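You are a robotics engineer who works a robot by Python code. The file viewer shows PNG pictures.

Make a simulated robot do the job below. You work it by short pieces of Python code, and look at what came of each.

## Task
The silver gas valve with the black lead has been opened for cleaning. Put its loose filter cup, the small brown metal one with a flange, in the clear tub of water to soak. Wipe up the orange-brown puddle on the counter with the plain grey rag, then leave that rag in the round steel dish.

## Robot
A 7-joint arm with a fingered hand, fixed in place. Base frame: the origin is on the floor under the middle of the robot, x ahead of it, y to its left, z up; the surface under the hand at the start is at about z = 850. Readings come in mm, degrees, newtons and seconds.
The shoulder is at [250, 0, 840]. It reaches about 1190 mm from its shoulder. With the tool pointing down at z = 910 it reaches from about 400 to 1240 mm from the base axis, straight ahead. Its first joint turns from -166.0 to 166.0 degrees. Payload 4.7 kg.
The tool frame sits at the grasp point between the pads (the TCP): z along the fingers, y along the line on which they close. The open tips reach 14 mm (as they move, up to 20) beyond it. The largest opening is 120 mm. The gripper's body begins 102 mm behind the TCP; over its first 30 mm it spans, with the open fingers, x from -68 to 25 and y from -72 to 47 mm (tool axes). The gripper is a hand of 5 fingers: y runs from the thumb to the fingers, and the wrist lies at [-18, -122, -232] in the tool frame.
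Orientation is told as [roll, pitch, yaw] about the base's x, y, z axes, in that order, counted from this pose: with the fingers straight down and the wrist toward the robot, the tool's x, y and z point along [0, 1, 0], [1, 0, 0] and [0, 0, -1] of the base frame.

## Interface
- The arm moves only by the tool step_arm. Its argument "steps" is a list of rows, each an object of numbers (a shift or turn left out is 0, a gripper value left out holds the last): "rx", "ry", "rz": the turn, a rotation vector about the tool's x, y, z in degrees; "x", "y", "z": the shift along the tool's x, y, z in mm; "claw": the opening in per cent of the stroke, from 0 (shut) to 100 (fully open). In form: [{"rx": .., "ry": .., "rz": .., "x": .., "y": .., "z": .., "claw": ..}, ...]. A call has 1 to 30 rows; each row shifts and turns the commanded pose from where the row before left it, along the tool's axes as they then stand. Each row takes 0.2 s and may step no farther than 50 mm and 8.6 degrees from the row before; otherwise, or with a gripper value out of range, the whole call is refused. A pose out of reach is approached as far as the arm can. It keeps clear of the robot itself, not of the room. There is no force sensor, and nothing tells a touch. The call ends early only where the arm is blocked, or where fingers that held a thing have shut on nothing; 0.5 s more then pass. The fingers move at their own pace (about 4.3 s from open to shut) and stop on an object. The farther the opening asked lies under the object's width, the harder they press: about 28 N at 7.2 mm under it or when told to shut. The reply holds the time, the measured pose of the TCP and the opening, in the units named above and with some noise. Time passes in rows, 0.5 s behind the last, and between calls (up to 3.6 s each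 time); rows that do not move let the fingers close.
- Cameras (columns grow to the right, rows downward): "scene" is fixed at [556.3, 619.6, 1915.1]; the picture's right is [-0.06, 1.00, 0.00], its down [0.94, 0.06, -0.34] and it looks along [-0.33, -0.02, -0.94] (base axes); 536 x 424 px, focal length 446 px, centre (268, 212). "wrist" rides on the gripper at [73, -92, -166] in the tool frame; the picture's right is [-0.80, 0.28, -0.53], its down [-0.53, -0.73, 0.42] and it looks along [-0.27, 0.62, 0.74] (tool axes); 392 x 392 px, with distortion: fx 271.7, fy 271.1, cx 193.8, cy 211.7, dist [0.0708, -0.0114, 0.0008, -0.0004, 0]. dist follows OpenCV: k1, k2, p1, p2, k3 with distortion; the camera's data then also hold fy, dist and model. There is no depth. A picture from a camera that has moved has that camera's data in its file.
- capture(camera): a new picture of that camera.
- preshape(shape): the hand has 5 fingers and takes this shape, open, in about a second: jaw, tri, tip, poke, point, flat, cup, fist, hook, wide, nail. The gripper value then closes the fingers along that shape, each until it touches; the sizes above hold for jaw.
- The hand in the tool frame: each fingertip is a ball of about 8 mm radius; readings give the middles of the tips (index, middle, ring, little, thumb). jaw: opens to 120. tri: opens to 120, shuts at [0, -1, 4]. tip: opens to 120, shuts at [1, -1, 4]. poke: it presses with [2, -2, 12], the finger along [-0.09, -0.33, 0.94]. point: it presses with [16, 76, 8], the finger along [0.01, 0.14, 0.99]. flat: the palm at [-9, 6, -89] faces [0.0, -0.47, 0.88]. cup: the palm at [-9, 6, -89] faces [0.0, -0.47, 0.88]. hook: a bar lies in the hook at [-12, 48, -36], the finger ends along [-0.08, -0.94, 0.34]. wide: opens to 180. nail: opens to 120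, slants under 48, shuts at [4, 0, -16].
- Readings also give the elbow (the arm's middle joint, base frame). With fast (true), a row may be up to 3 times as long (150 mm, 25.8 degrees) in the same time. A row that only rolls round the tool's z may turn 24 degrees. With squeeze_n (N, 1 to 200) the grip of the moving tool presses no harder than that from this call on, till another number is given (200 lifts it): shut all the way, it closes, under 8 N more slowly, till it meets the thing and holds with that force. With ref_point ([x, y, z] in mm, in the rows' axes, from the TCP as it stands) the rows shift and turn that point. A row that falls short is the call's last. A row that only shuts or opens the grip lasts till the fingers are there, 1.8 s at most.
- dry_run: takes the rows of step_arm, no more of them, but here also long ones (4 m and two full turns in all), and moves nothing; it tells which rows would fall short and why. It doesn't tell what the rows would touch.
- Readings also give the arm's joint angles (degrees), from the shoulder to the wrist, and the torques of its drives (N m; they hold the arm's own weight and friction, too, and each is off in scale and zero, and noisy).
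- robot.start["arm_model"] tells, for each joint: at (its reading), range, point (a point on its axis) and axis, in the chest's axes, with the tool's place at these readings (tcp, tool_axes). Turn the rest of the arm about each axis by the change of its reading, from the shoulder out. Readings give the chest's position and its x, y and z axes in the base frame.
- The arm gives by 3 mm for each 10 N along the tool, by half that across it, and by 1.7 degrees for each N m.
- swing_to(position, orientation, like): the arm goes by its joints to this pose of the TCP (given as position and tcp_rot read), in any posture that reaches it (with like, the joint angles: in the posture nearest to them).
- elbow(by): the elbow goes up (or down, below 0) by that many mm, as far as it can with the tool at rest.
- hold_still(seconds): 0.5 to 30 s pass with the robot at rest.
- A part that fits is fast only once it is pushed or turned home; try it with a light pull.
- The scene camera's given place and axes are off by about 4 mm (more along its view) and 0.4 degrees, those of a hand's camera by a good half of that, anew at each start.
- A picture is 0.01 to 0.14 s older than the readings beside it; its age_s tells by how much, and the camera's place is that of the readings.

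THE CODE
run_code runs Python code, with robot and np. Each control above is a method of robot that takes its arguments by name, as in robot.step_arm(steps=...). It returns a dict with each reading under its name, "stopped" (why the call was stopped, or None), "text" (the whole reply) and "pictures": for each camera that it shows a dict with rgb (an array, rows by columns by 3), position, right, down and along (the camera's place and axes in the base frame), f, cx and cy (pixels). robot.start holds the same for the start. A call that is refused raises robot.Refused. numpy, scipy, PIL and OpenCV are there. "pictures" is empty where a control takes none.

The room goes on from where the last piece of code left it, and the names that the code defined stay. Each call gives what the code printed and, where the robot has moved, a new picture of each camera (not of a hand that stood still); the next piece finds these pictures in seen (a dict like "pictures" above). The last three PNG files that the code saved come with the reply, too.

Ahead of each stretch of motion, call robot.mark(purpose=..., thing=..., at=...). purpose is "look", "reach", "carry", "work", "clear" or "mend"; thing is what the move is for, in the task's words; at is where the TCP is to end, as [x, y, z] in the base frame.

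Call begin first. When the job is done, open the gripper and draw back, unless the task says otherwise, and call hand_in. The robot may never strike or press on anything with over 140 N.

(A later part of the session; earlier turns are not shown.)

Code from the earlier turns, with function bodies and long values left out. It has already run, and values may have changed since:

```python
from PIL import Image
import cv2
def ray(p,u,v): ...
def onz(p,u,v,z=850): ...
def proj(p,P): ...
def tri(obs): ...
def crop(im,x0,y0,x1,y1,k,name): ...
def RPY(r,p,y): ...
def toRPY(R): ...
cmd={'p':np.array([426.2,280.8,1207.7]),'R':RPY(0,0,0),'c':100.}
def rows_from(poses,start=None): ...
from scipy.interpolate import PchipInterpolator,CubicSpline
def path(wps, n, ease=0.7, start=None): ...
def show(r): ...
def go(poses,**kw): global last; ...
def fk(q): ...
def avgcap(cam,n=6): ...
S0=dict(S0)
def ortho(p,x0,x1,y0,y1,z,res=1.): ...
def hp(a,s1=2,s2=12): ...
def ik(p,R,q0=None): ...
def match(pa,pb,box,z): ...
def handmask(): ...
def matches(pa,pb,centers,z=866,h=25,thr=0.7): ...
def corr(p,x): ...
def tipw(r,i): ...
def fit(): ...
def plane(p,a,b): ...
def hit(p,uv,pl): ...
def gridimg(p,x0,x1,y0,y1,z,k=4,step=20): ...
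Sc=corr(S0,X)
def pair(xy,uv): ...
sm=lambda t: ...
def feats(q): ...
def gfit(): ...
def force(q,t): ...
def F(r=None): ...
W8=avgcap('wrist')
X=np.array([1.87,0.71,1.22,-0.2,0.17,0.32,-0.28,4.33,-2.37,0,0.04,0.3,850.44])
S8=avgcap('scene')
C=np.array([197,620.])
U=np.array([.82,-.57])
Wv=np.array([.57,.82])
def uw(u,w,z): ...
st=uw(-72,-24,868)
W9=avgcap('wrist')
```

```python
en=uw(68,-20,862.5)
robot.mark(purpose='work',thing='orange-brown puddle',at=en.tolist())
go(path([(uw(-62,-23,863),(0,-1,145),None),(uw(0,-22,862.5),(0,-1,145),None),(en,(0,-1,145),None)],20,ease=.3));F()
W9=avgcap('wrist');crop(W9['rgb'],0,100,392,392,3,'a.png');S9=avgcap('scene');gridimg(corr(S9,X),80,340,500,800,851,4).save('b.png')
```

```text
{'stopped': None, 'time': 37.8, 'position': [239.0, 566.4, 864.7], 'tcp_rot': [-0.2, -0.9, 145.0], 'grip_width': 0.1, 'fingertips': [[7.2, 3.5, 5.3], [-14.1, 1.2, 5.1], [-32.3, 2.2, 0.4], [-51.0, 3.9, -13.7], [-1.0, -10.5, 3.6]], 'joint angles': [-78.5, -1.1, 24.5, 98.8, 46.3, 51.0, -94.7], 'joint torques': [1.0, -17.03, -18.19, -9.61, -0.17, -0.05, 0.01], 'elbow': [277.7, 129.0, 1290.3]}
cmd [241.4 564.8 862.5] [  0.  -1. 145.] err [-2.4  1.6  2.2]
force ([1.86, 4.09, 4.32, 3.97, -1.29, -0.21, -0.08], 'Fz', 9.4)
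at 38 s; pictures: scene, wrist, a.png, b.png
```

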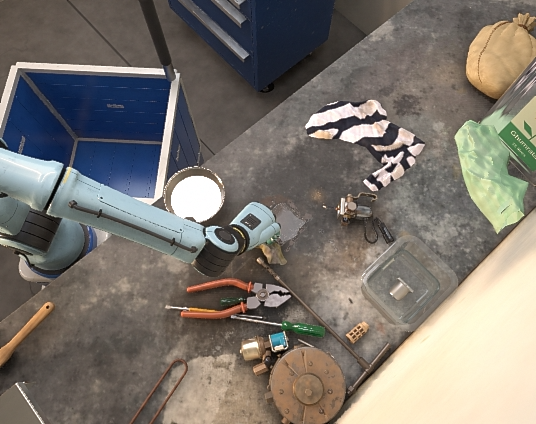

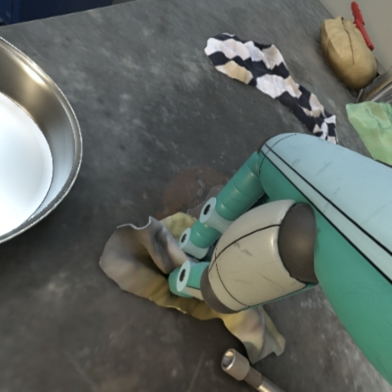

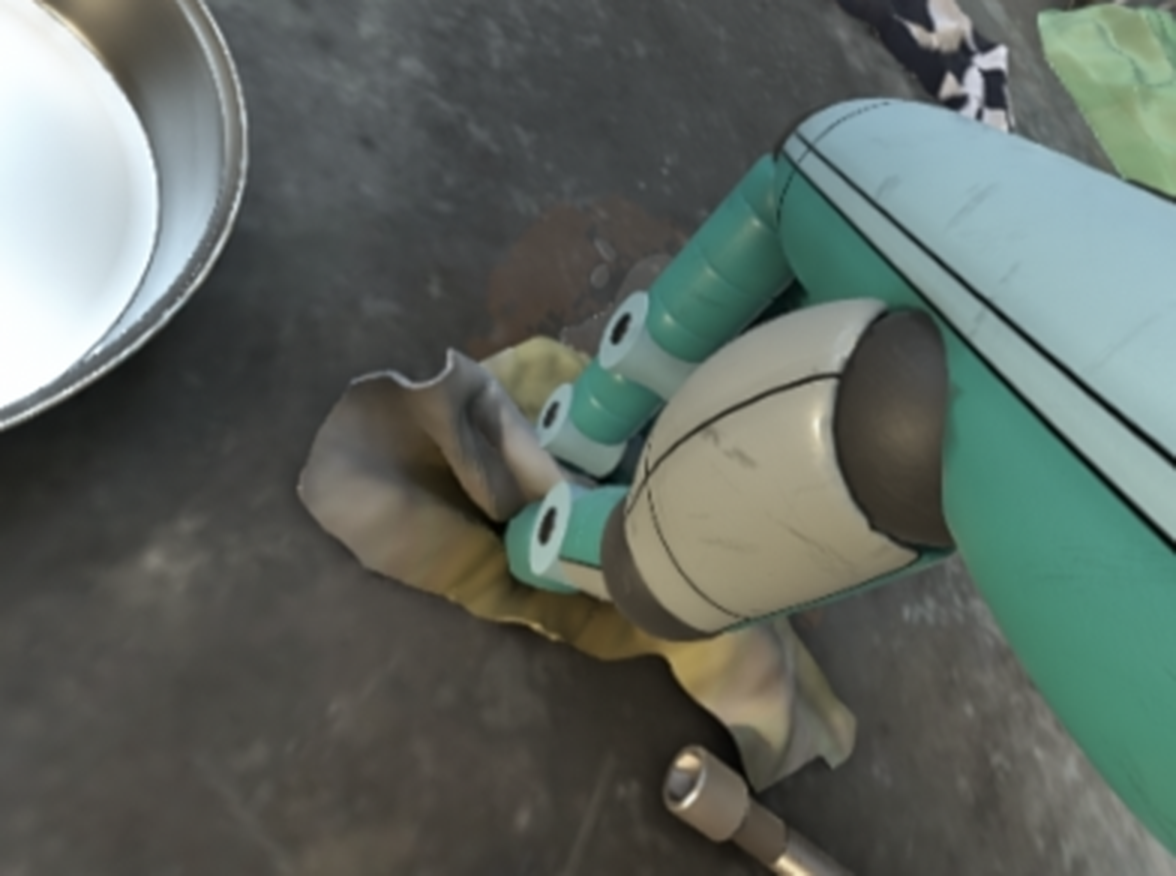

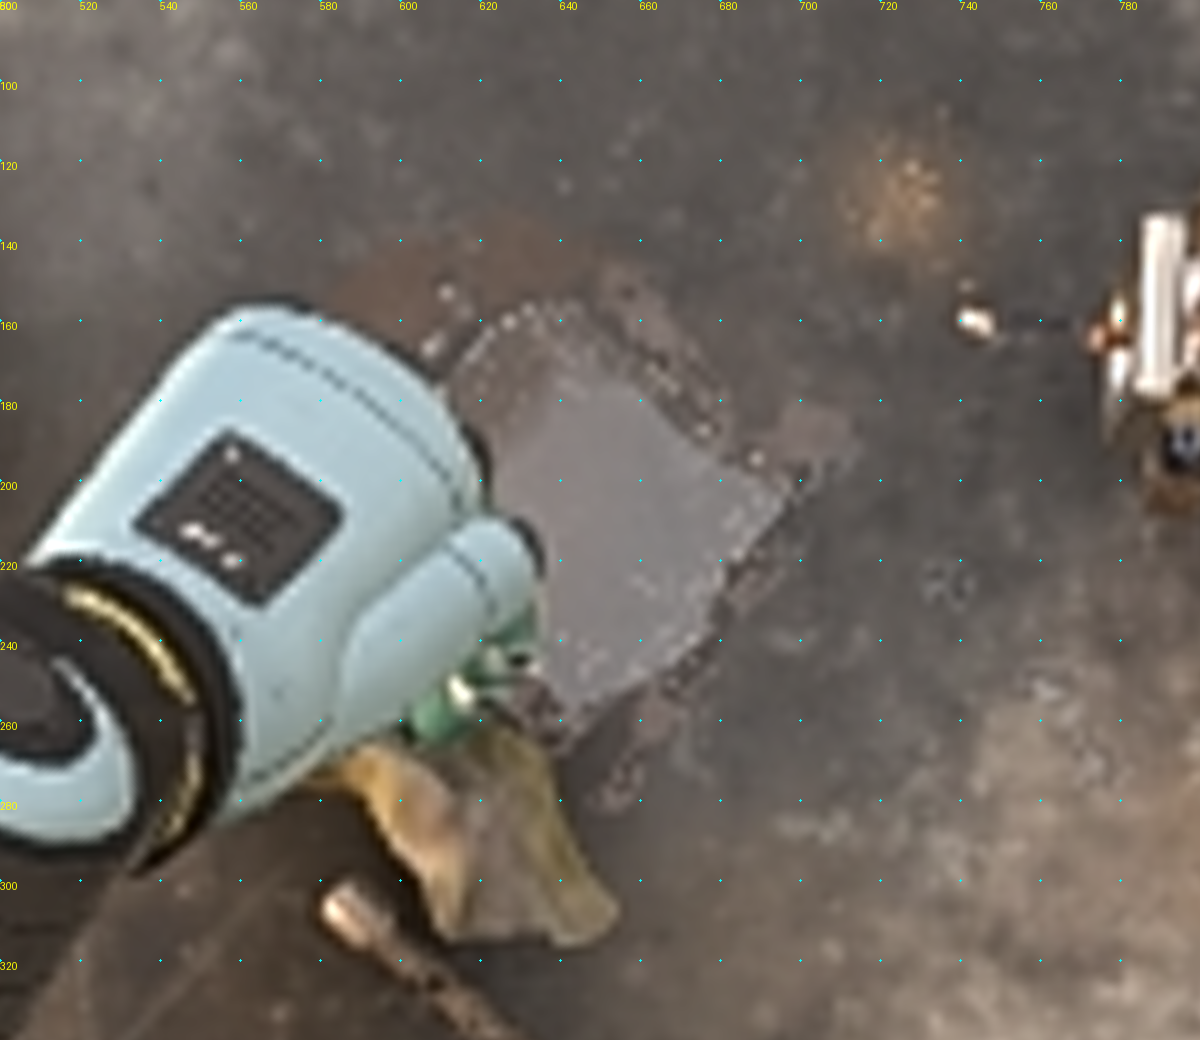

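```python
def resid(p,name,box=(80,340,480,800)):
    a=ortho(corr(p,X),*box,851,.25).astype(float);b=ortho(Sc,*box,851,.25).astype(float)
    rb=lambda v:cv2.GaussianBlur(np.log((v[...,0]+1)/(v[...,2]+1)),(0,0),5)
    d=rb(a)-rb(b);d-=np.median(d)
    Image.fromarray(np.clip(100+d*700,0,255).astype(np.uint8)).save(name)
resid(S9,'c.png')
z=862.5
wps=[(uw(58,0,z),(0,-1,143),None),(uw(20,8,z),(0,-1,137),None),(uw(-55,8,z),(0,-1,125),None),(uw(-62,24,z),(0,-1,122),None),(uw(-48,42,z),(0,-1,122),None),(uw(0,40,z),(0,-1,128),None),(uw(55,34,z),(0,-1,138),None)]
robot.mark(purpose='work',thing='orange-brown puddle',at=wps[-1][0].tolist())
go(path(wps,30,ease=.2));F()
W9=avgcap('wrist');crop(W9['rgb'],0,100,392,392,3,'a.png');S9=avgcap('scene');gridimg(corr(S9,X),80,340,500,800,851,4).save('b.png')
```

```text
{'stopped': None, 'time': 44.5, 'position': [260.8, 618.3, 865.2], 'tcp_rot': [0.0, -1.1, 137.8], 'grip_width': 0.1, 'fingertips': [[7.2, 3.5, 5.3], [-14.1, 1.2, 5.1], [-32.1, 1.1, 1.1], [-51.0, 3.9, -13.7], [-1.0, -10.5, 3.6]], 'joint angles': [-77.9, 3.4, 24.2, 93.2, 45.9, 48.1, -88.3], 'joint torques': [-0.13, -19.04, -19.18, -9.87, 0.04, 0.11, 0.02], 'elbow': [285.4, 161.2, 1279.9]}
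cmd [261.5 616.5 862.5] [  0.  -1. 138.] err [-0.7  1.8  2.7]
force ([0.73, 4.87, 4.54, 4.0, -1.04, 0.1, -0.07], 'Fz', 8.6)
at 45 s; pictures: scene, wrist, c.png, a.png, b.png
```

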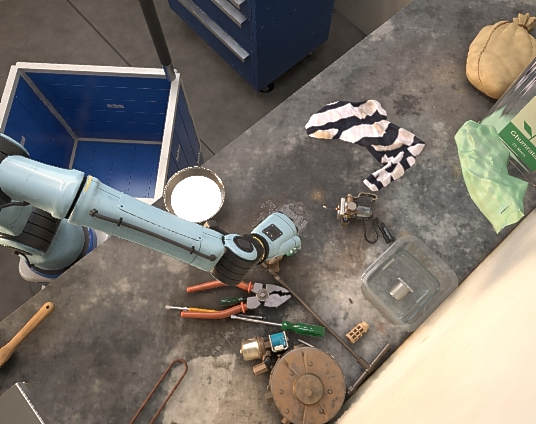

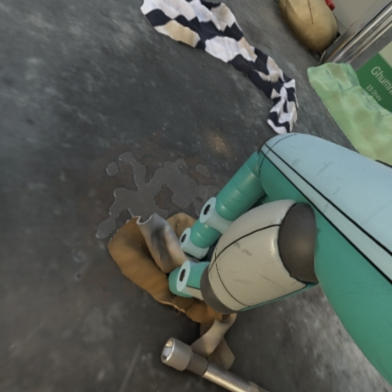

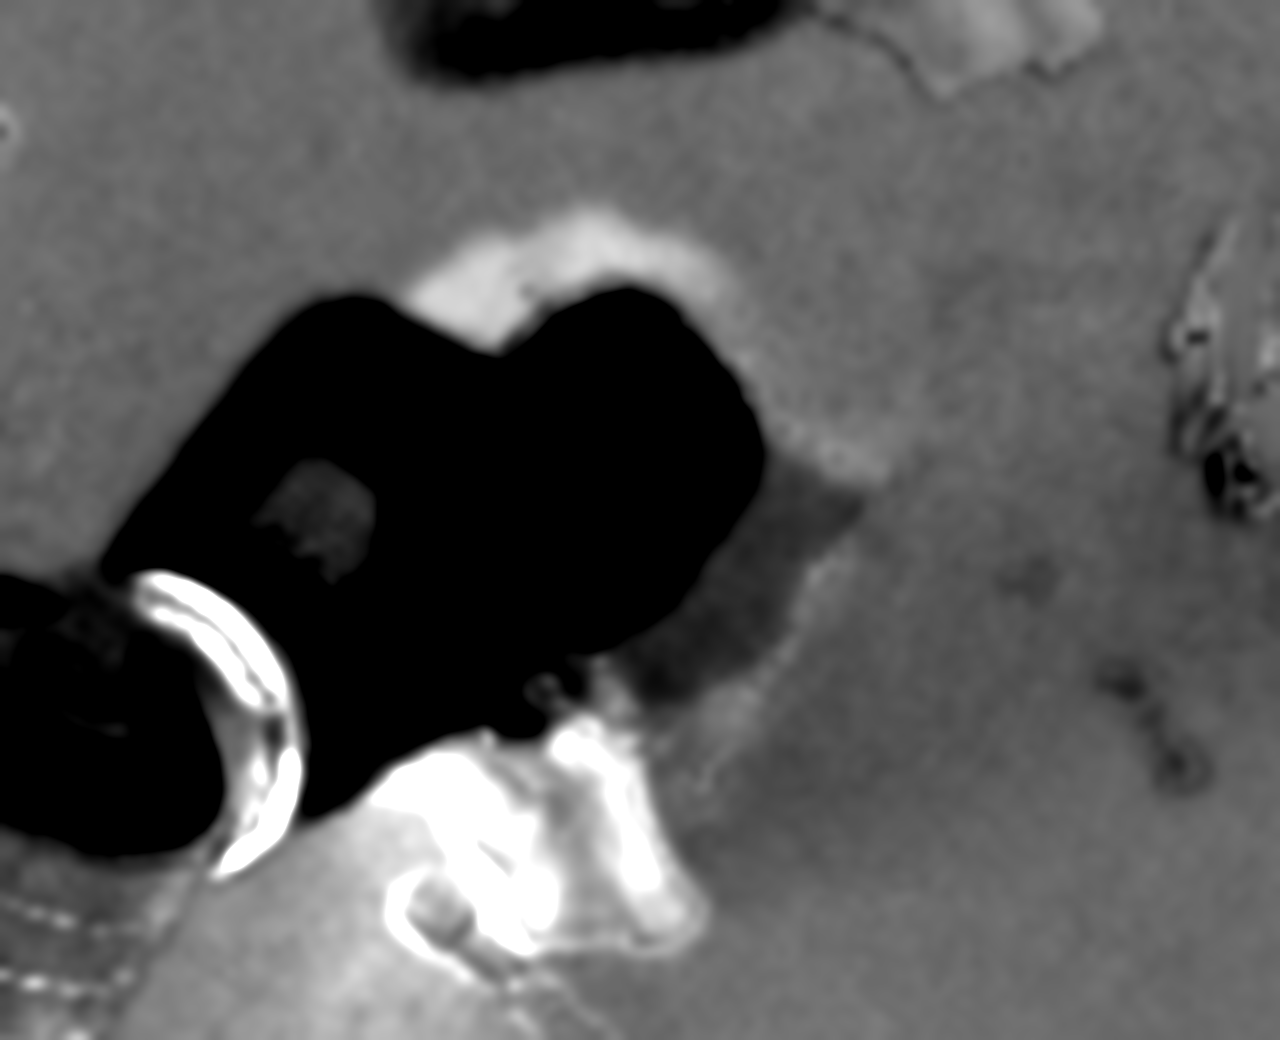

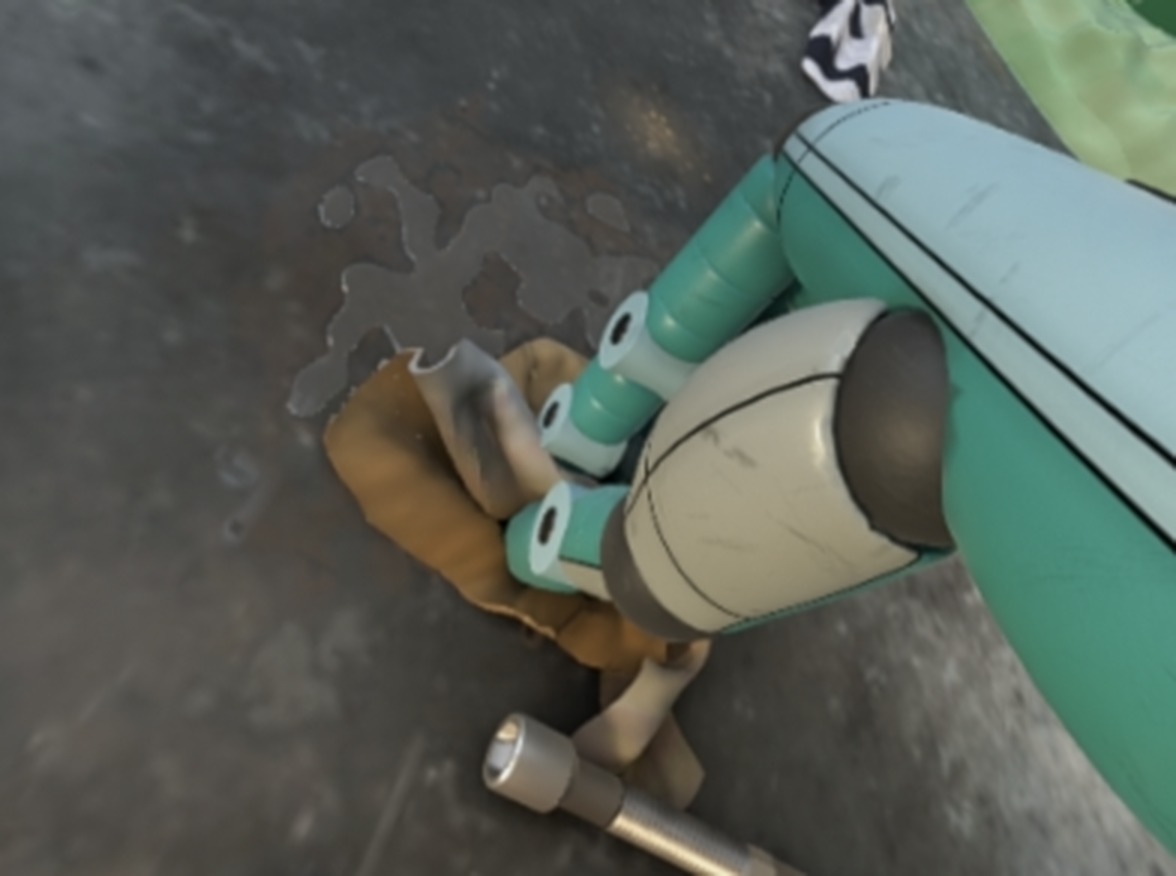

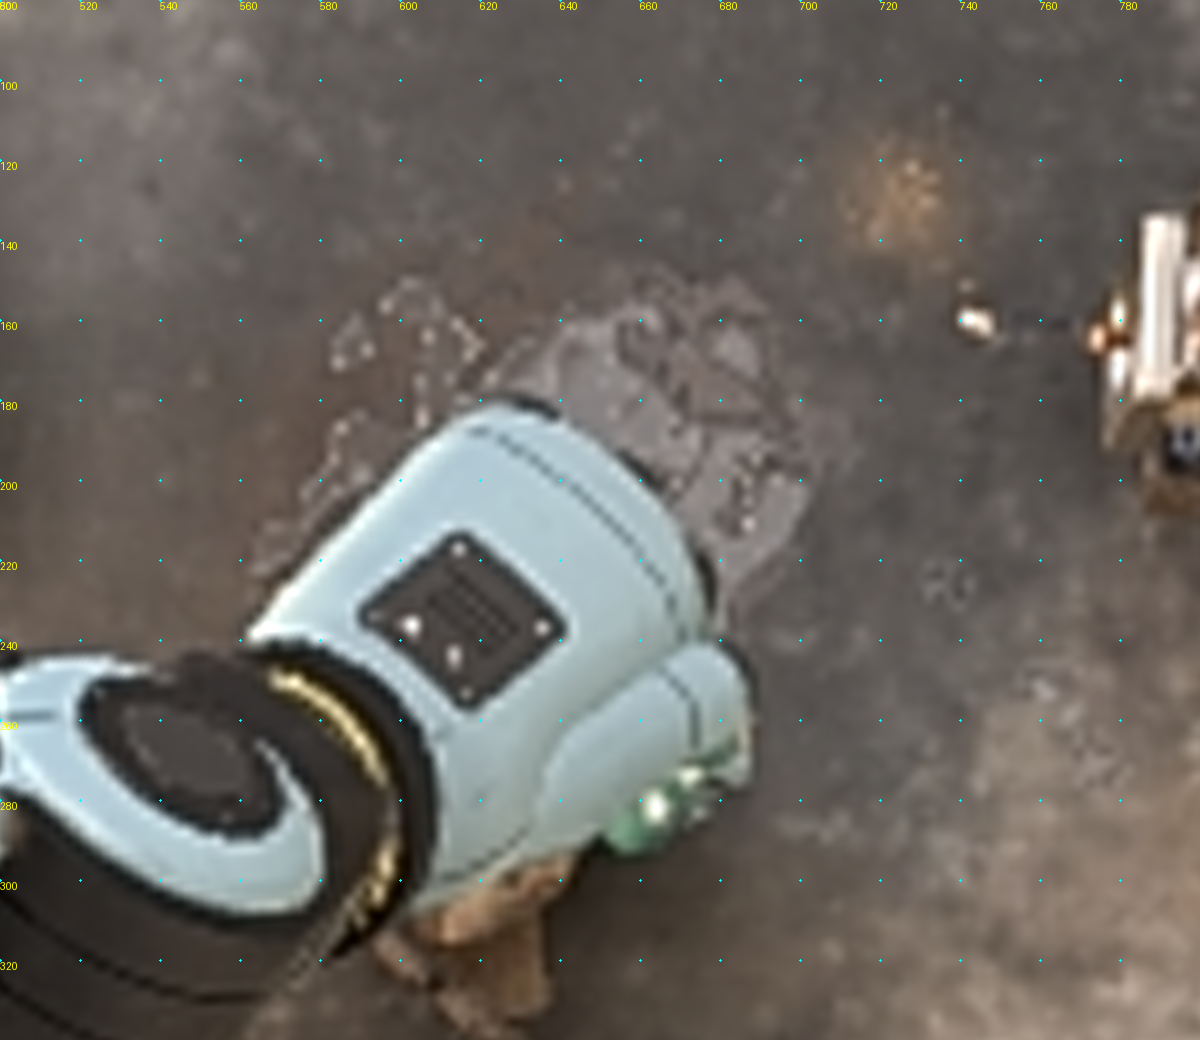

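```python
Wg=corr(W9,X)
print(tri([(Wg,513/3-.5,100+755/3-.5),(Sc,*proj(Sc,[303,584,851])[0])]))
gridimg(Wg,100,350,500,760,851,4).save('a.png')
a=S0['rgb'][240:410,240:400];b=S9['rgb'][240:410,240:400]
Image.fromarray(np.hstack([a,b,np.clip(128+3*(a.astype(int)-b),0,255).astype(np.uint8)])).resize((480*3,510),Image.BICUBIC).save('b.png')
```

```text
(array([307. , 583.8, 863.2]), [1.2, 1.2])
at 45 s; pictures: a.png, b.png
```

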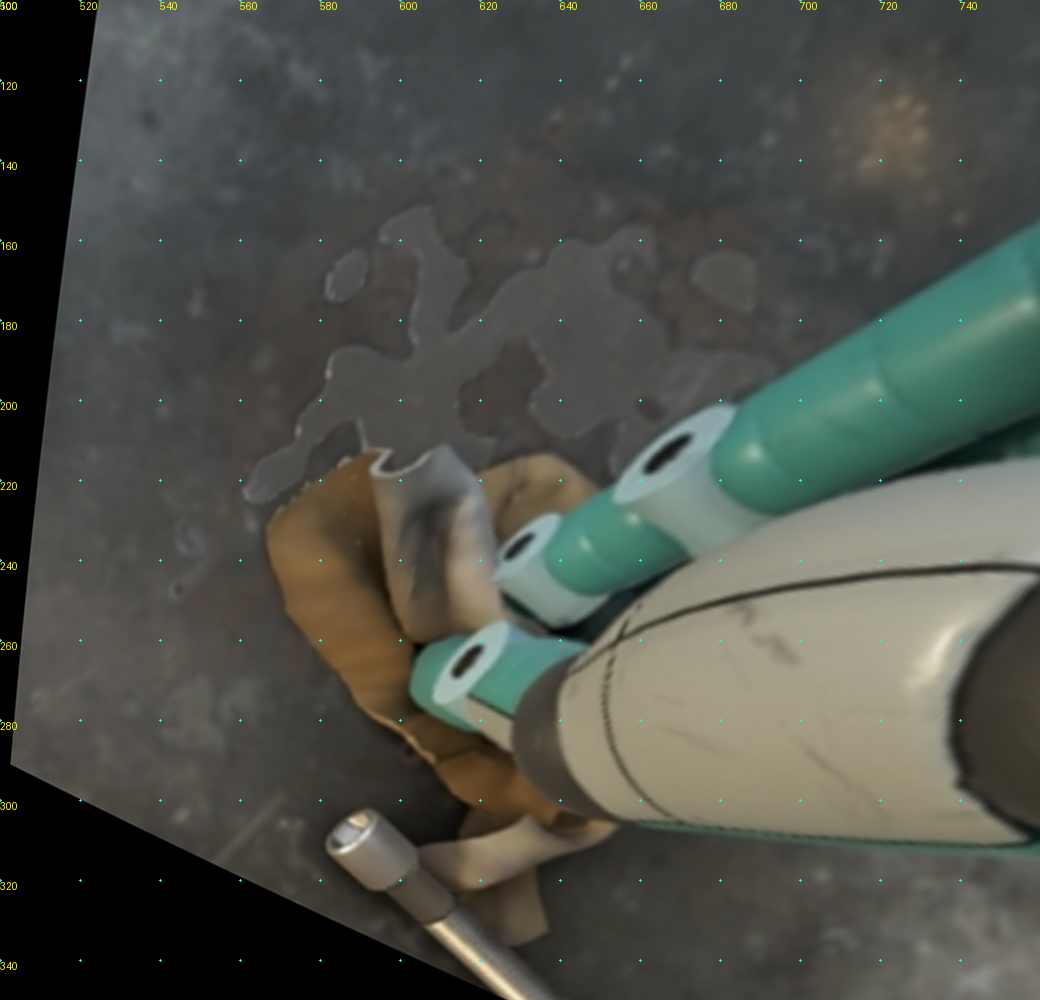

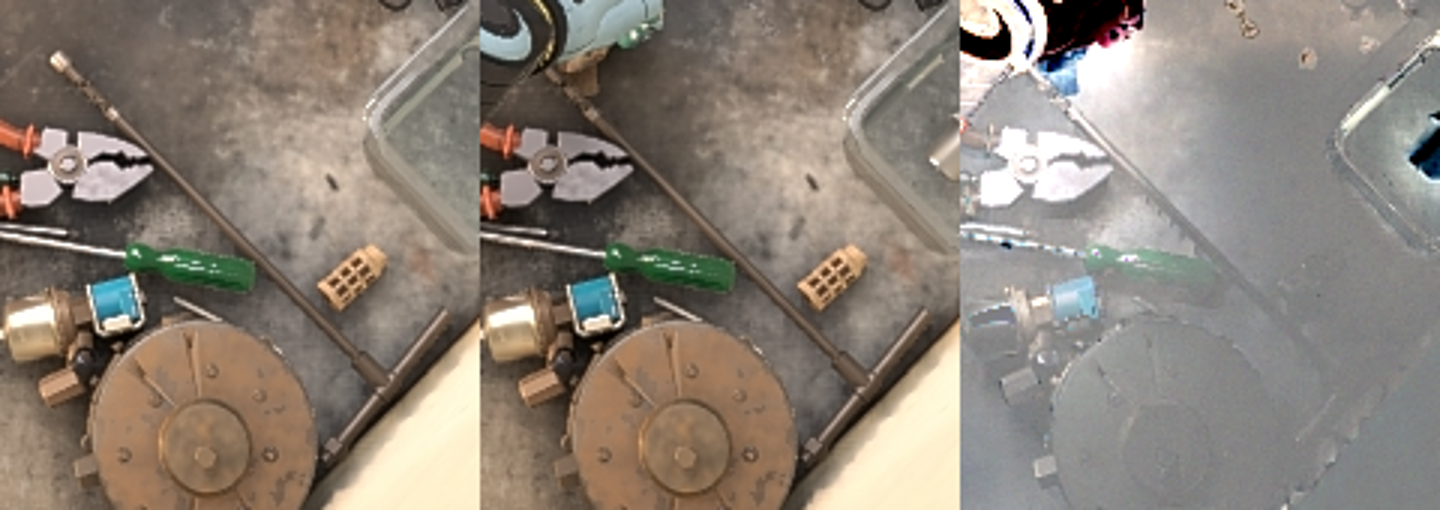

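```python
z=862.
def spath(pts,n,ease=.15):
    P=np.array([np.r_[cmd['p'],toRPY(cmd['R'])]]+[list(p) for p in pts],float)
    L=np.r_[0,np.cumsum(np.linalg.norm(np.diff(P[:,:3],axis=0),axis=1))]
    f=CubicSpline(L,P[:,:2],bc_type='natural');g=PchipInterpolator(L,P[:,2:])
    t=np.arange(1,n+1)/n;u=((1-ease)*t+ease*(3*t*t-2*t**3))*L[-1];print('len',L[-1])
    return [(np.r_[f(a),g(a)[0]],RPY(*g(a)[1:]),None) for a in u]
pts=[(238,660,z,0,-1,130),(203,684,z,0,-1,124),(165,672,z,0,-1,122),(150,635,z,0,-1,126),(163,595,z,0,-1,132),(195,572,z,0,-1,136),(228,562,z,0,-1,138)]
robot.mark(purpose='work',thing='orange-brown puddle',at=list(pts[-1][:3]))
go(spath(pts,30));F()
W10=avgcap('wrist');gridimg(corr(W10,X),100,350,500,760,851,4).save('a.png');S10=avgcap('scene');gridimg(corr(S10,X),80,340,500,800,851,4).save('b.png')
```

```text
len 287.57083402120116
{'stopped': None, 'time': 51.1, 'position': [226.0, 562.7, 864.2], 'tcp_rot': [-0.1, -1.3, 137.6], 'grip_width': 0.1, 'fingertips': [[7.2, 3.5, 5.3], [-14.1, 1.2, 5.1], [-32.2, 0.9, -0.4], [-51.0, 3.9, -13.7], [-0.2, -9.9, 4.3]], 'joint angles': [-80.5, -3.6, 24.5, 102.2, 47.7, 44.6, -88.7], 'joint torques': [0.42, -14.93, -17.7, -9.94, -0.31, -0.66, -0.08], 'elbow': [266.9, 111.1, 1294.1]}
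cmd [228. 562. 862.] [  0.  -1. 138.] err [-2.   0.7  2.2]
force ([1.28, 4.86, 4.36, 3.76, -1.34, -0.67, -0.17], 'Fz', 9.9)
at 51 s; pictures: scene, wrist, a.png, b.png
```

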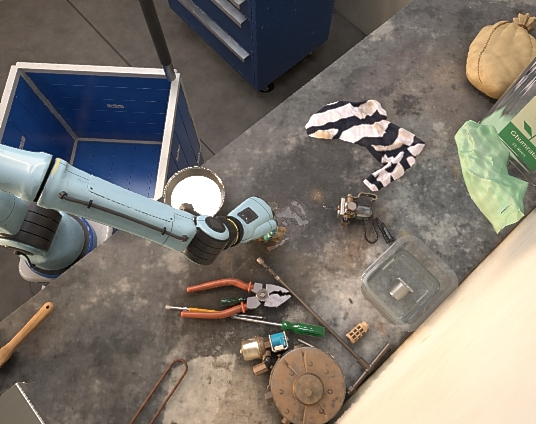

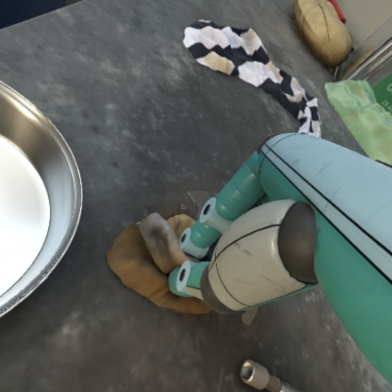

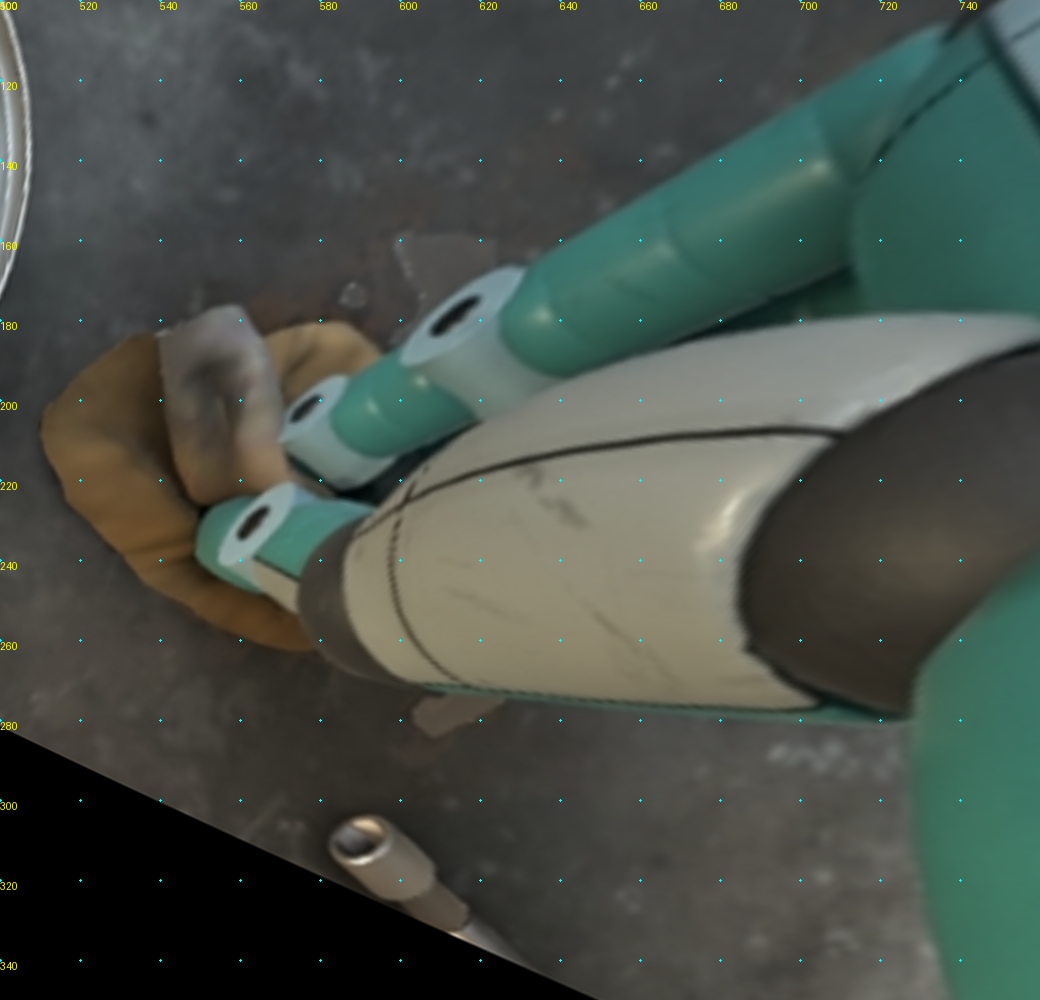

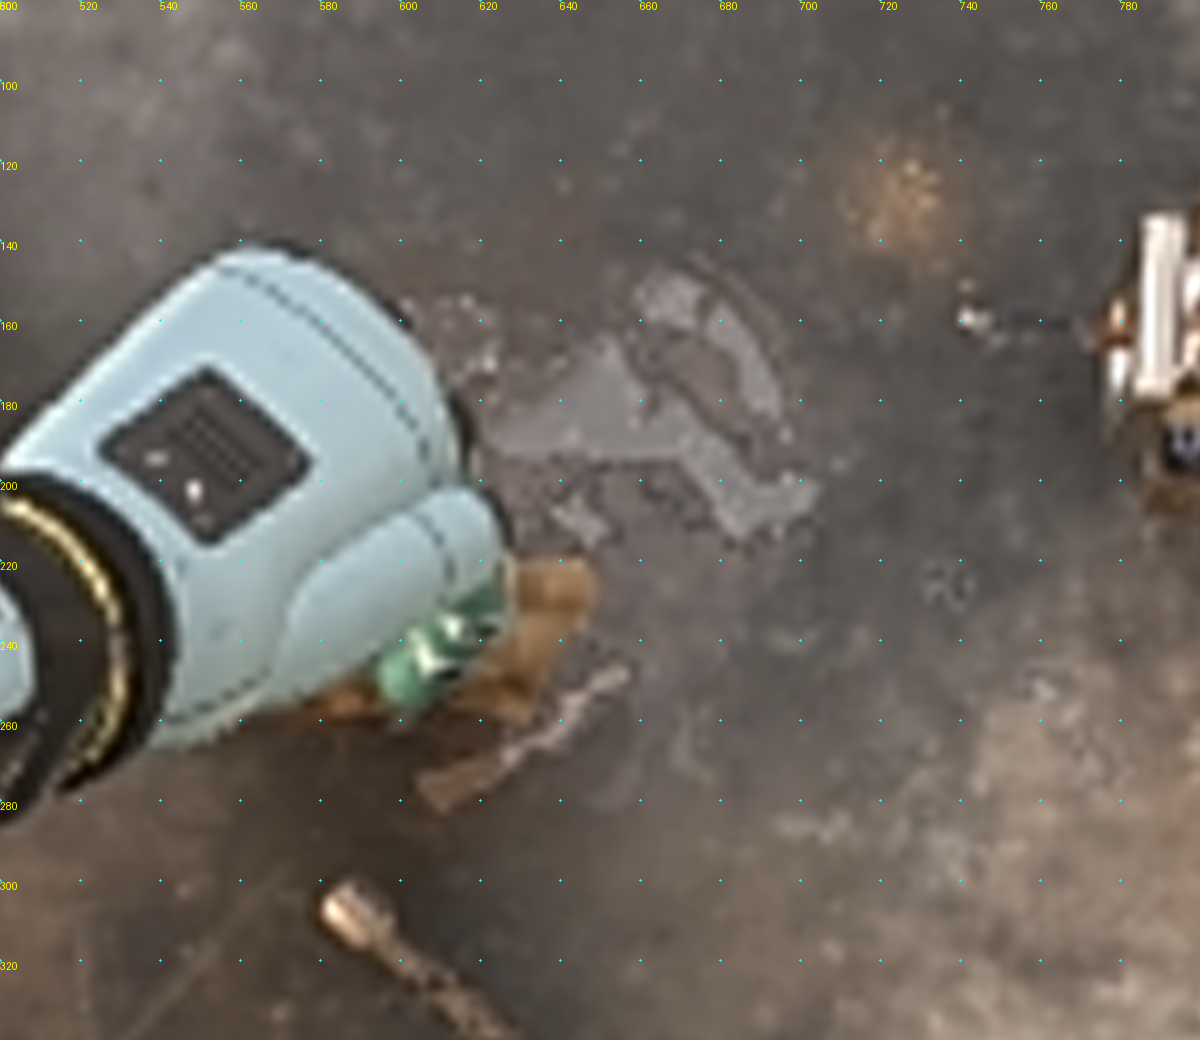

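```python
z=865.5
pts=[(240,576,z,0,-1,138),(264,610,z,0,-1,138),(248,646,z,0,-1,135),(208,682,z,0,-1,128),(175,684,z,0,-1,124),(153,660,z,0,-1,124)]
robot.mark(purpose='work',thing='orange-brown puddle',at=[165,575,z])
pts+=[(150,640,z,0,-1,126),(170,632,z,0,-1,128),(190,655,z,0,-1,130),(207,642,z,0,-1,132),(190,615,z,0,-1,134),(165,603,z,0,-1,136),(170,570,z,0,-1,138)]
ps=spath(pts,56,ease=.1)
go(ps[:28]);F();go(ps[28:]);F()
W10=avgcap('wrist');gridimg(corr(W10,X),80,330,500,760,851,4).save('a.png');S10=avgcap('scene');gridimg(corr(S10,X),80,340,500,800,851,4).save('b.png')
```

```text
len 405.87219113315757
{'stopped': None, 'time': 57.2, 'position': [161.9, 675.1, 865.6], 'tcp_rot': [0.1, -1.0, 124.0], 'grip_width': 0.1, 'fingertips': [[7.2, 3.5, 5.3], [-14.1, 1.2, 5.1], [-32.2, 0.9, -0.4], [-51.0, 3.9, -13.7], [-1.0, -10.0, 3.9]], 'joint angles': [-90.3, 7.4, 20.9, 91.8, 38.9, 33.0, -61.8], 'joint torques': [-1.72, -25.12, -23.45, -13.45, 0.79, -0.57, 0.17], 'elbow': [249.8, 188.6, 1275.6]}
cmd [162.4 674.6 865.5] [  0.  -1. 124.] err [-0.5  0.5  0.1]
force ([-0.86, 0.91, 0.98, 0.99, 0.06, 0.06, 0.08], 'Fz', 1.2)
{'stopped': None, 'time': 63.3, 'position': [168.3, 571.0, 865.3], 'tcp_rot': [-0.4, -1.0, 137.8], 'grip_width': 0.1, 'fingertips': [[7.2, 3.5, 5.3], [-14.1, 1.2, 5.1], [-32.2, 0.9, -0.4], [-51.0, 3.9, -13.7], [-1.0, -10.0, 3.9]], 'joint angles': [-87.3, -4.4, 26.3, 100.9, 46.5, 40.6, -82.5], 'joint torques': [-0.16, -17.4, -19.12, -10.47, 0.39, 0.17, 0.08], 'elbow': [251.6, 109.1, 1293.1]}
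cmd [170.  570.  865.5] [  0.  -1. 138.] err [-1.7  1.  -0.2]
force ([0.7, 2.5, 3.34, 3.4, -0.56, 0.31, -0.01], 'Fz', 6.0)
at 63 s; pictures: scene, wrist, a.png, b.png
```

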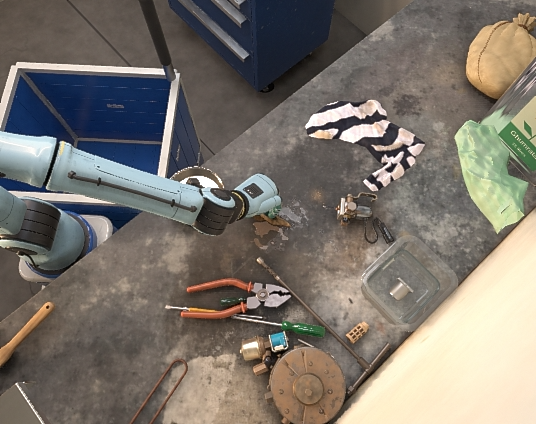

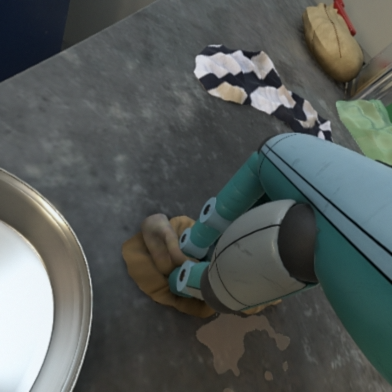

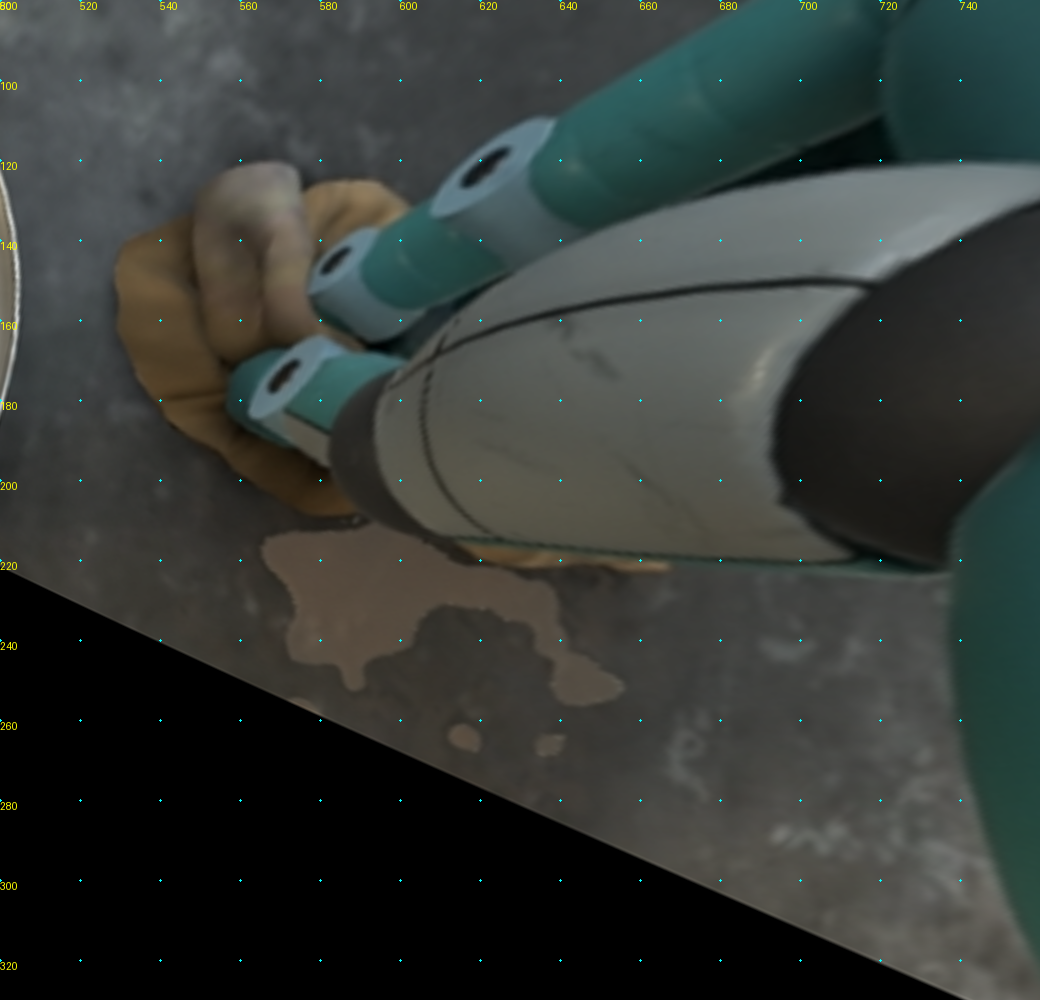

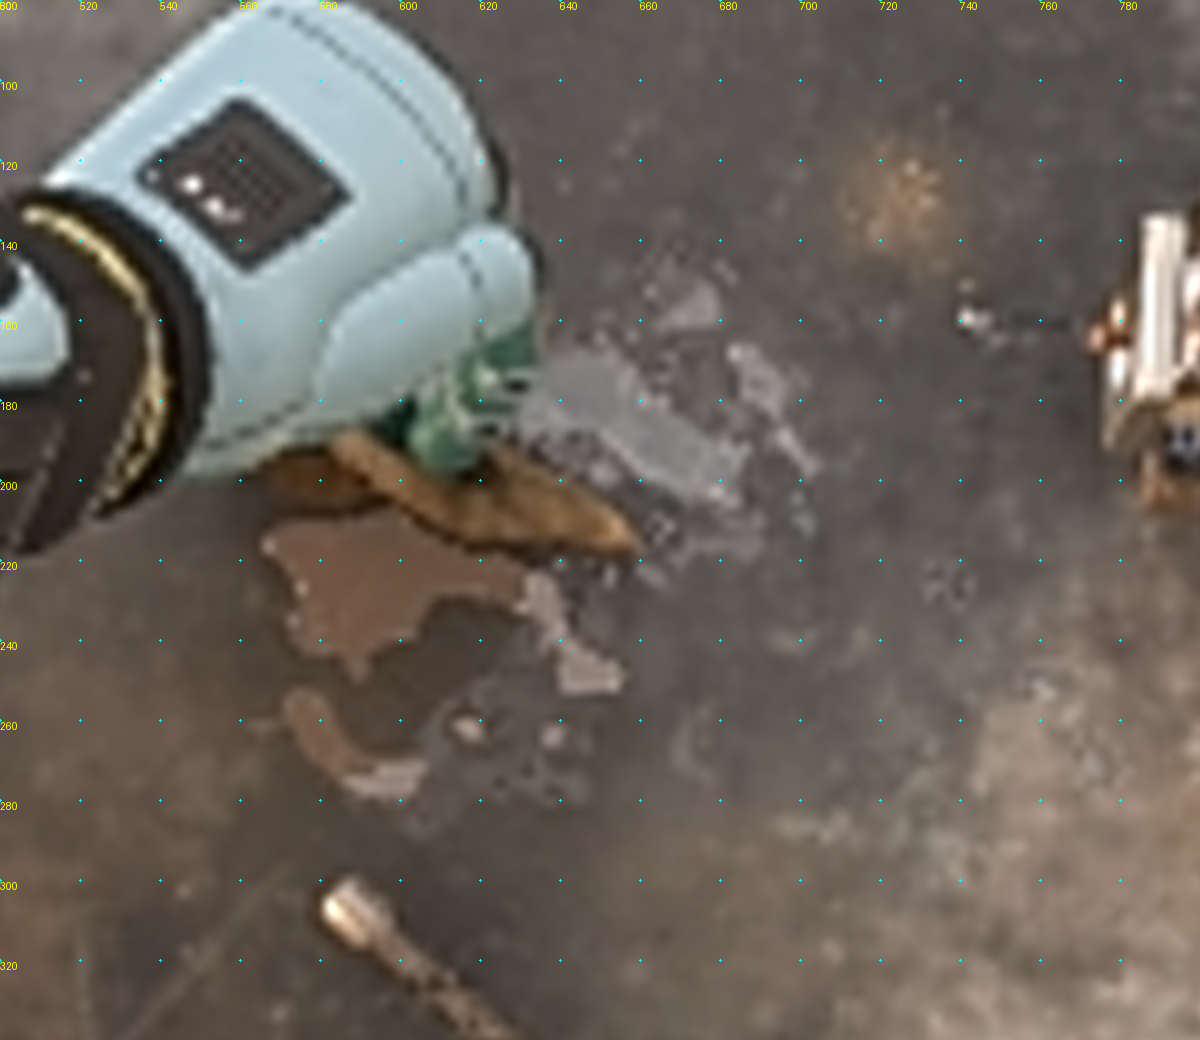

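```python
robot.mark(purpose='work',thing='grey rag',at=[200,650,935])
go(path([((176,585,905),(0,-1,138),None),((200,650,935),(0,-1,138),None)],8));F()
W11=avgcap('wrist');crop(W11['rgb'],0,100,392,392,3,'a.png');S11=avgcap('scene');gridimg(corr(S11,X),80,340,500,800,851,4).save('b.png')
```

```text
{'stopped': None, 'time': 65.4, 'position': [199.5, 650.5, 933.2], 'tcp_rot': [-0.1, -0.9, 137.9], 'grip_width': 0.1, 'fingertips': [[7.2, 3.5, 5.3], [-14.1, 1.2, 5.1], [-32.2, 0.9, -0.4], [-51.0, 3.9, -13.7], [-1.0, -10.0, 3.9]], 'joint angles': [-84.6, 5.3, 19.7, 86.9, 39.5, 50.4, -74.4], 'joint torques': [-0.66, -24.43, -24.5, -14.93, 1.3, -0.48, 0.08], 'elbow': [266.5, 158.9, 1285.1]}
cmd [200. 650. 935.] [  0.  -1. 138.] err [-0.5  0.5 -1.8]
force ([0.2, 0.46, -0.48, -0.19, 0.21, -0.14, -0.01], 'Fz', -0.8)
at 66 s; pictures: scene, wrist, a.png, b.png
```

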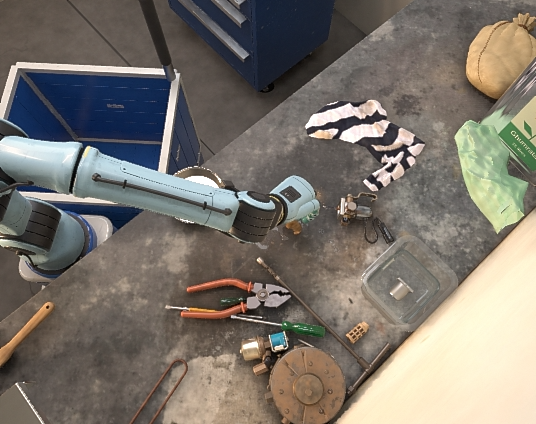

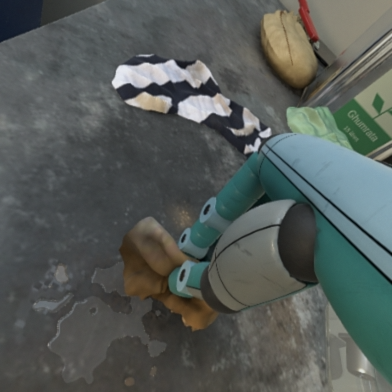

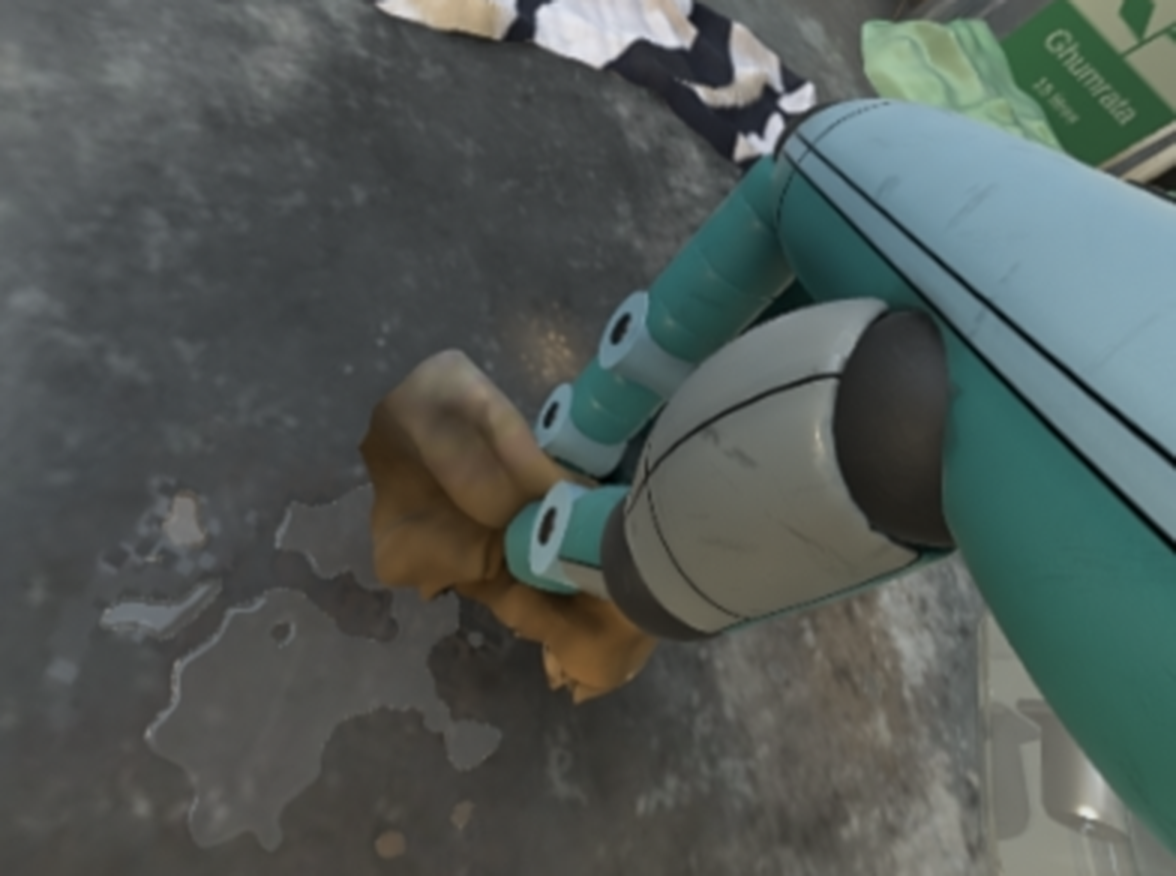

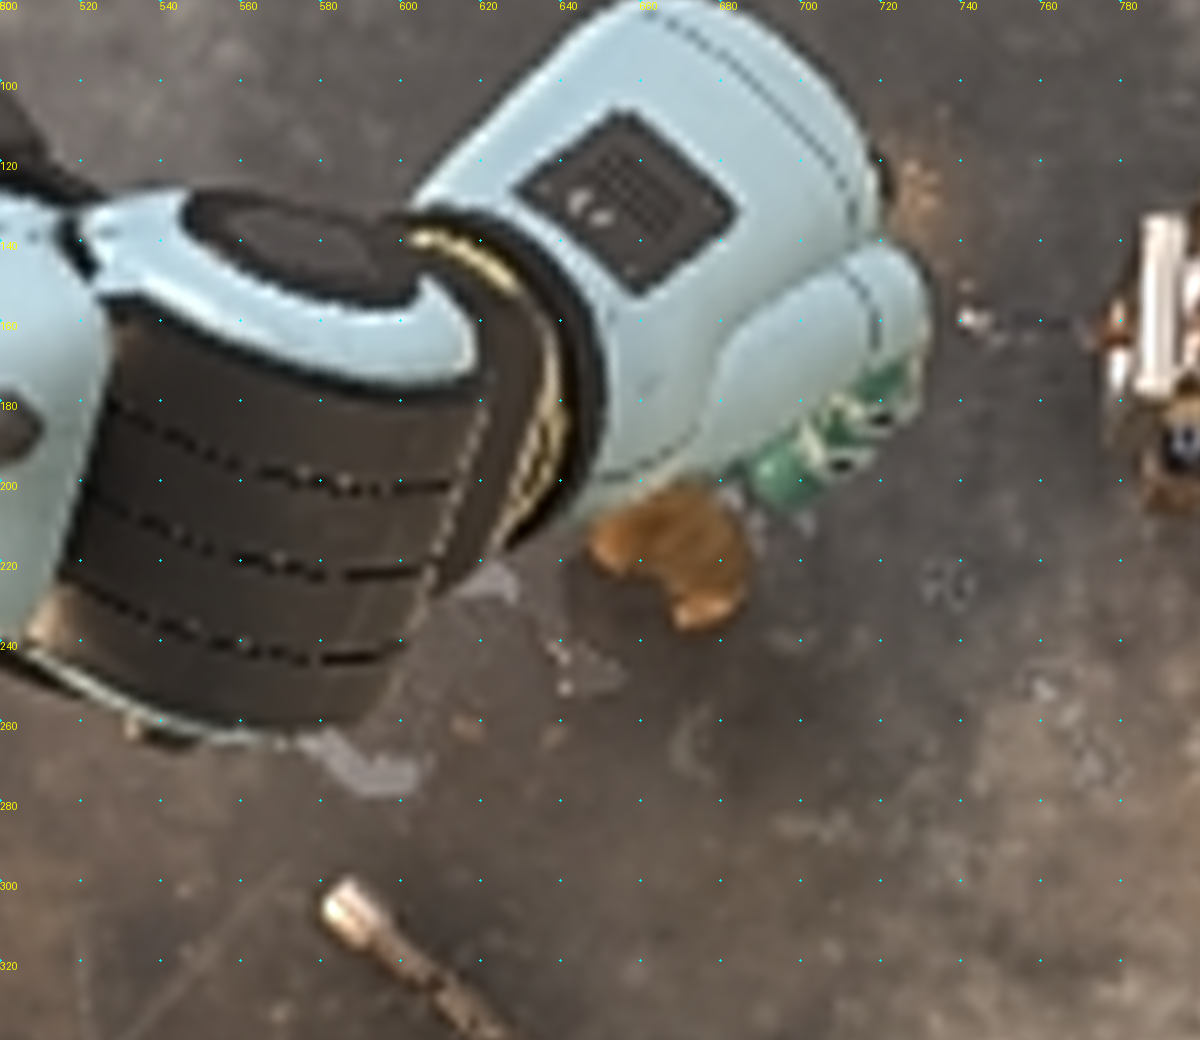

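```python
gridimg(corr(W11,X),100,330,500,760,851,4).save('b.png')
robot.mark(purpose='work',thing='orange-brown puddle',at=[158,580,868])
go(path([((200,650,900),(0,-1,138),None),((190,636,884),(-3,-1,140),None),((170,602,876),(-7,-1,144),None),((158,580,868),(-8,-1,145),None)],13,ease=.4));F()
W12=avgcap('wrist');crop(W12['rgb'],0,100,392,392,3,'a.png')
```

```text
{'stopped': None, 'time': 69.0, 'position': [158.3, 580.8, 868.0], 'tcp_rot': [-8.1, -1.0, 145.0], 'grip_width': 0.1, 'fingertips': [[7.2, 3.5, 5.3], [-14.1, 1.2, 5.1], [-32.2, 0.9, -0.4], [-51.0, 3.9, -13.7], [-1.0, -10.0, 3.9]], 'joint angles': [-89.7, -4.2, 25.0, 102.0, 46.7, 37.4, -91.2], 'joint torques': [-0.51, -18.91, -21.41, -13.34, 0.99, -0.09, 0.13], 'elbow': [251.7, 106.7, 1296.6]}
cmd [158. 580. 868.] [ -8.  -1. 145.] err [0.3 0.8 0. ]
force ([0.35, 0.84, 0.82, 0.56, 0.06, 0.08, -0.02], 'Fz', 1.0)
at 69 s; pictures: scene, wrist, b.png, a.png
```

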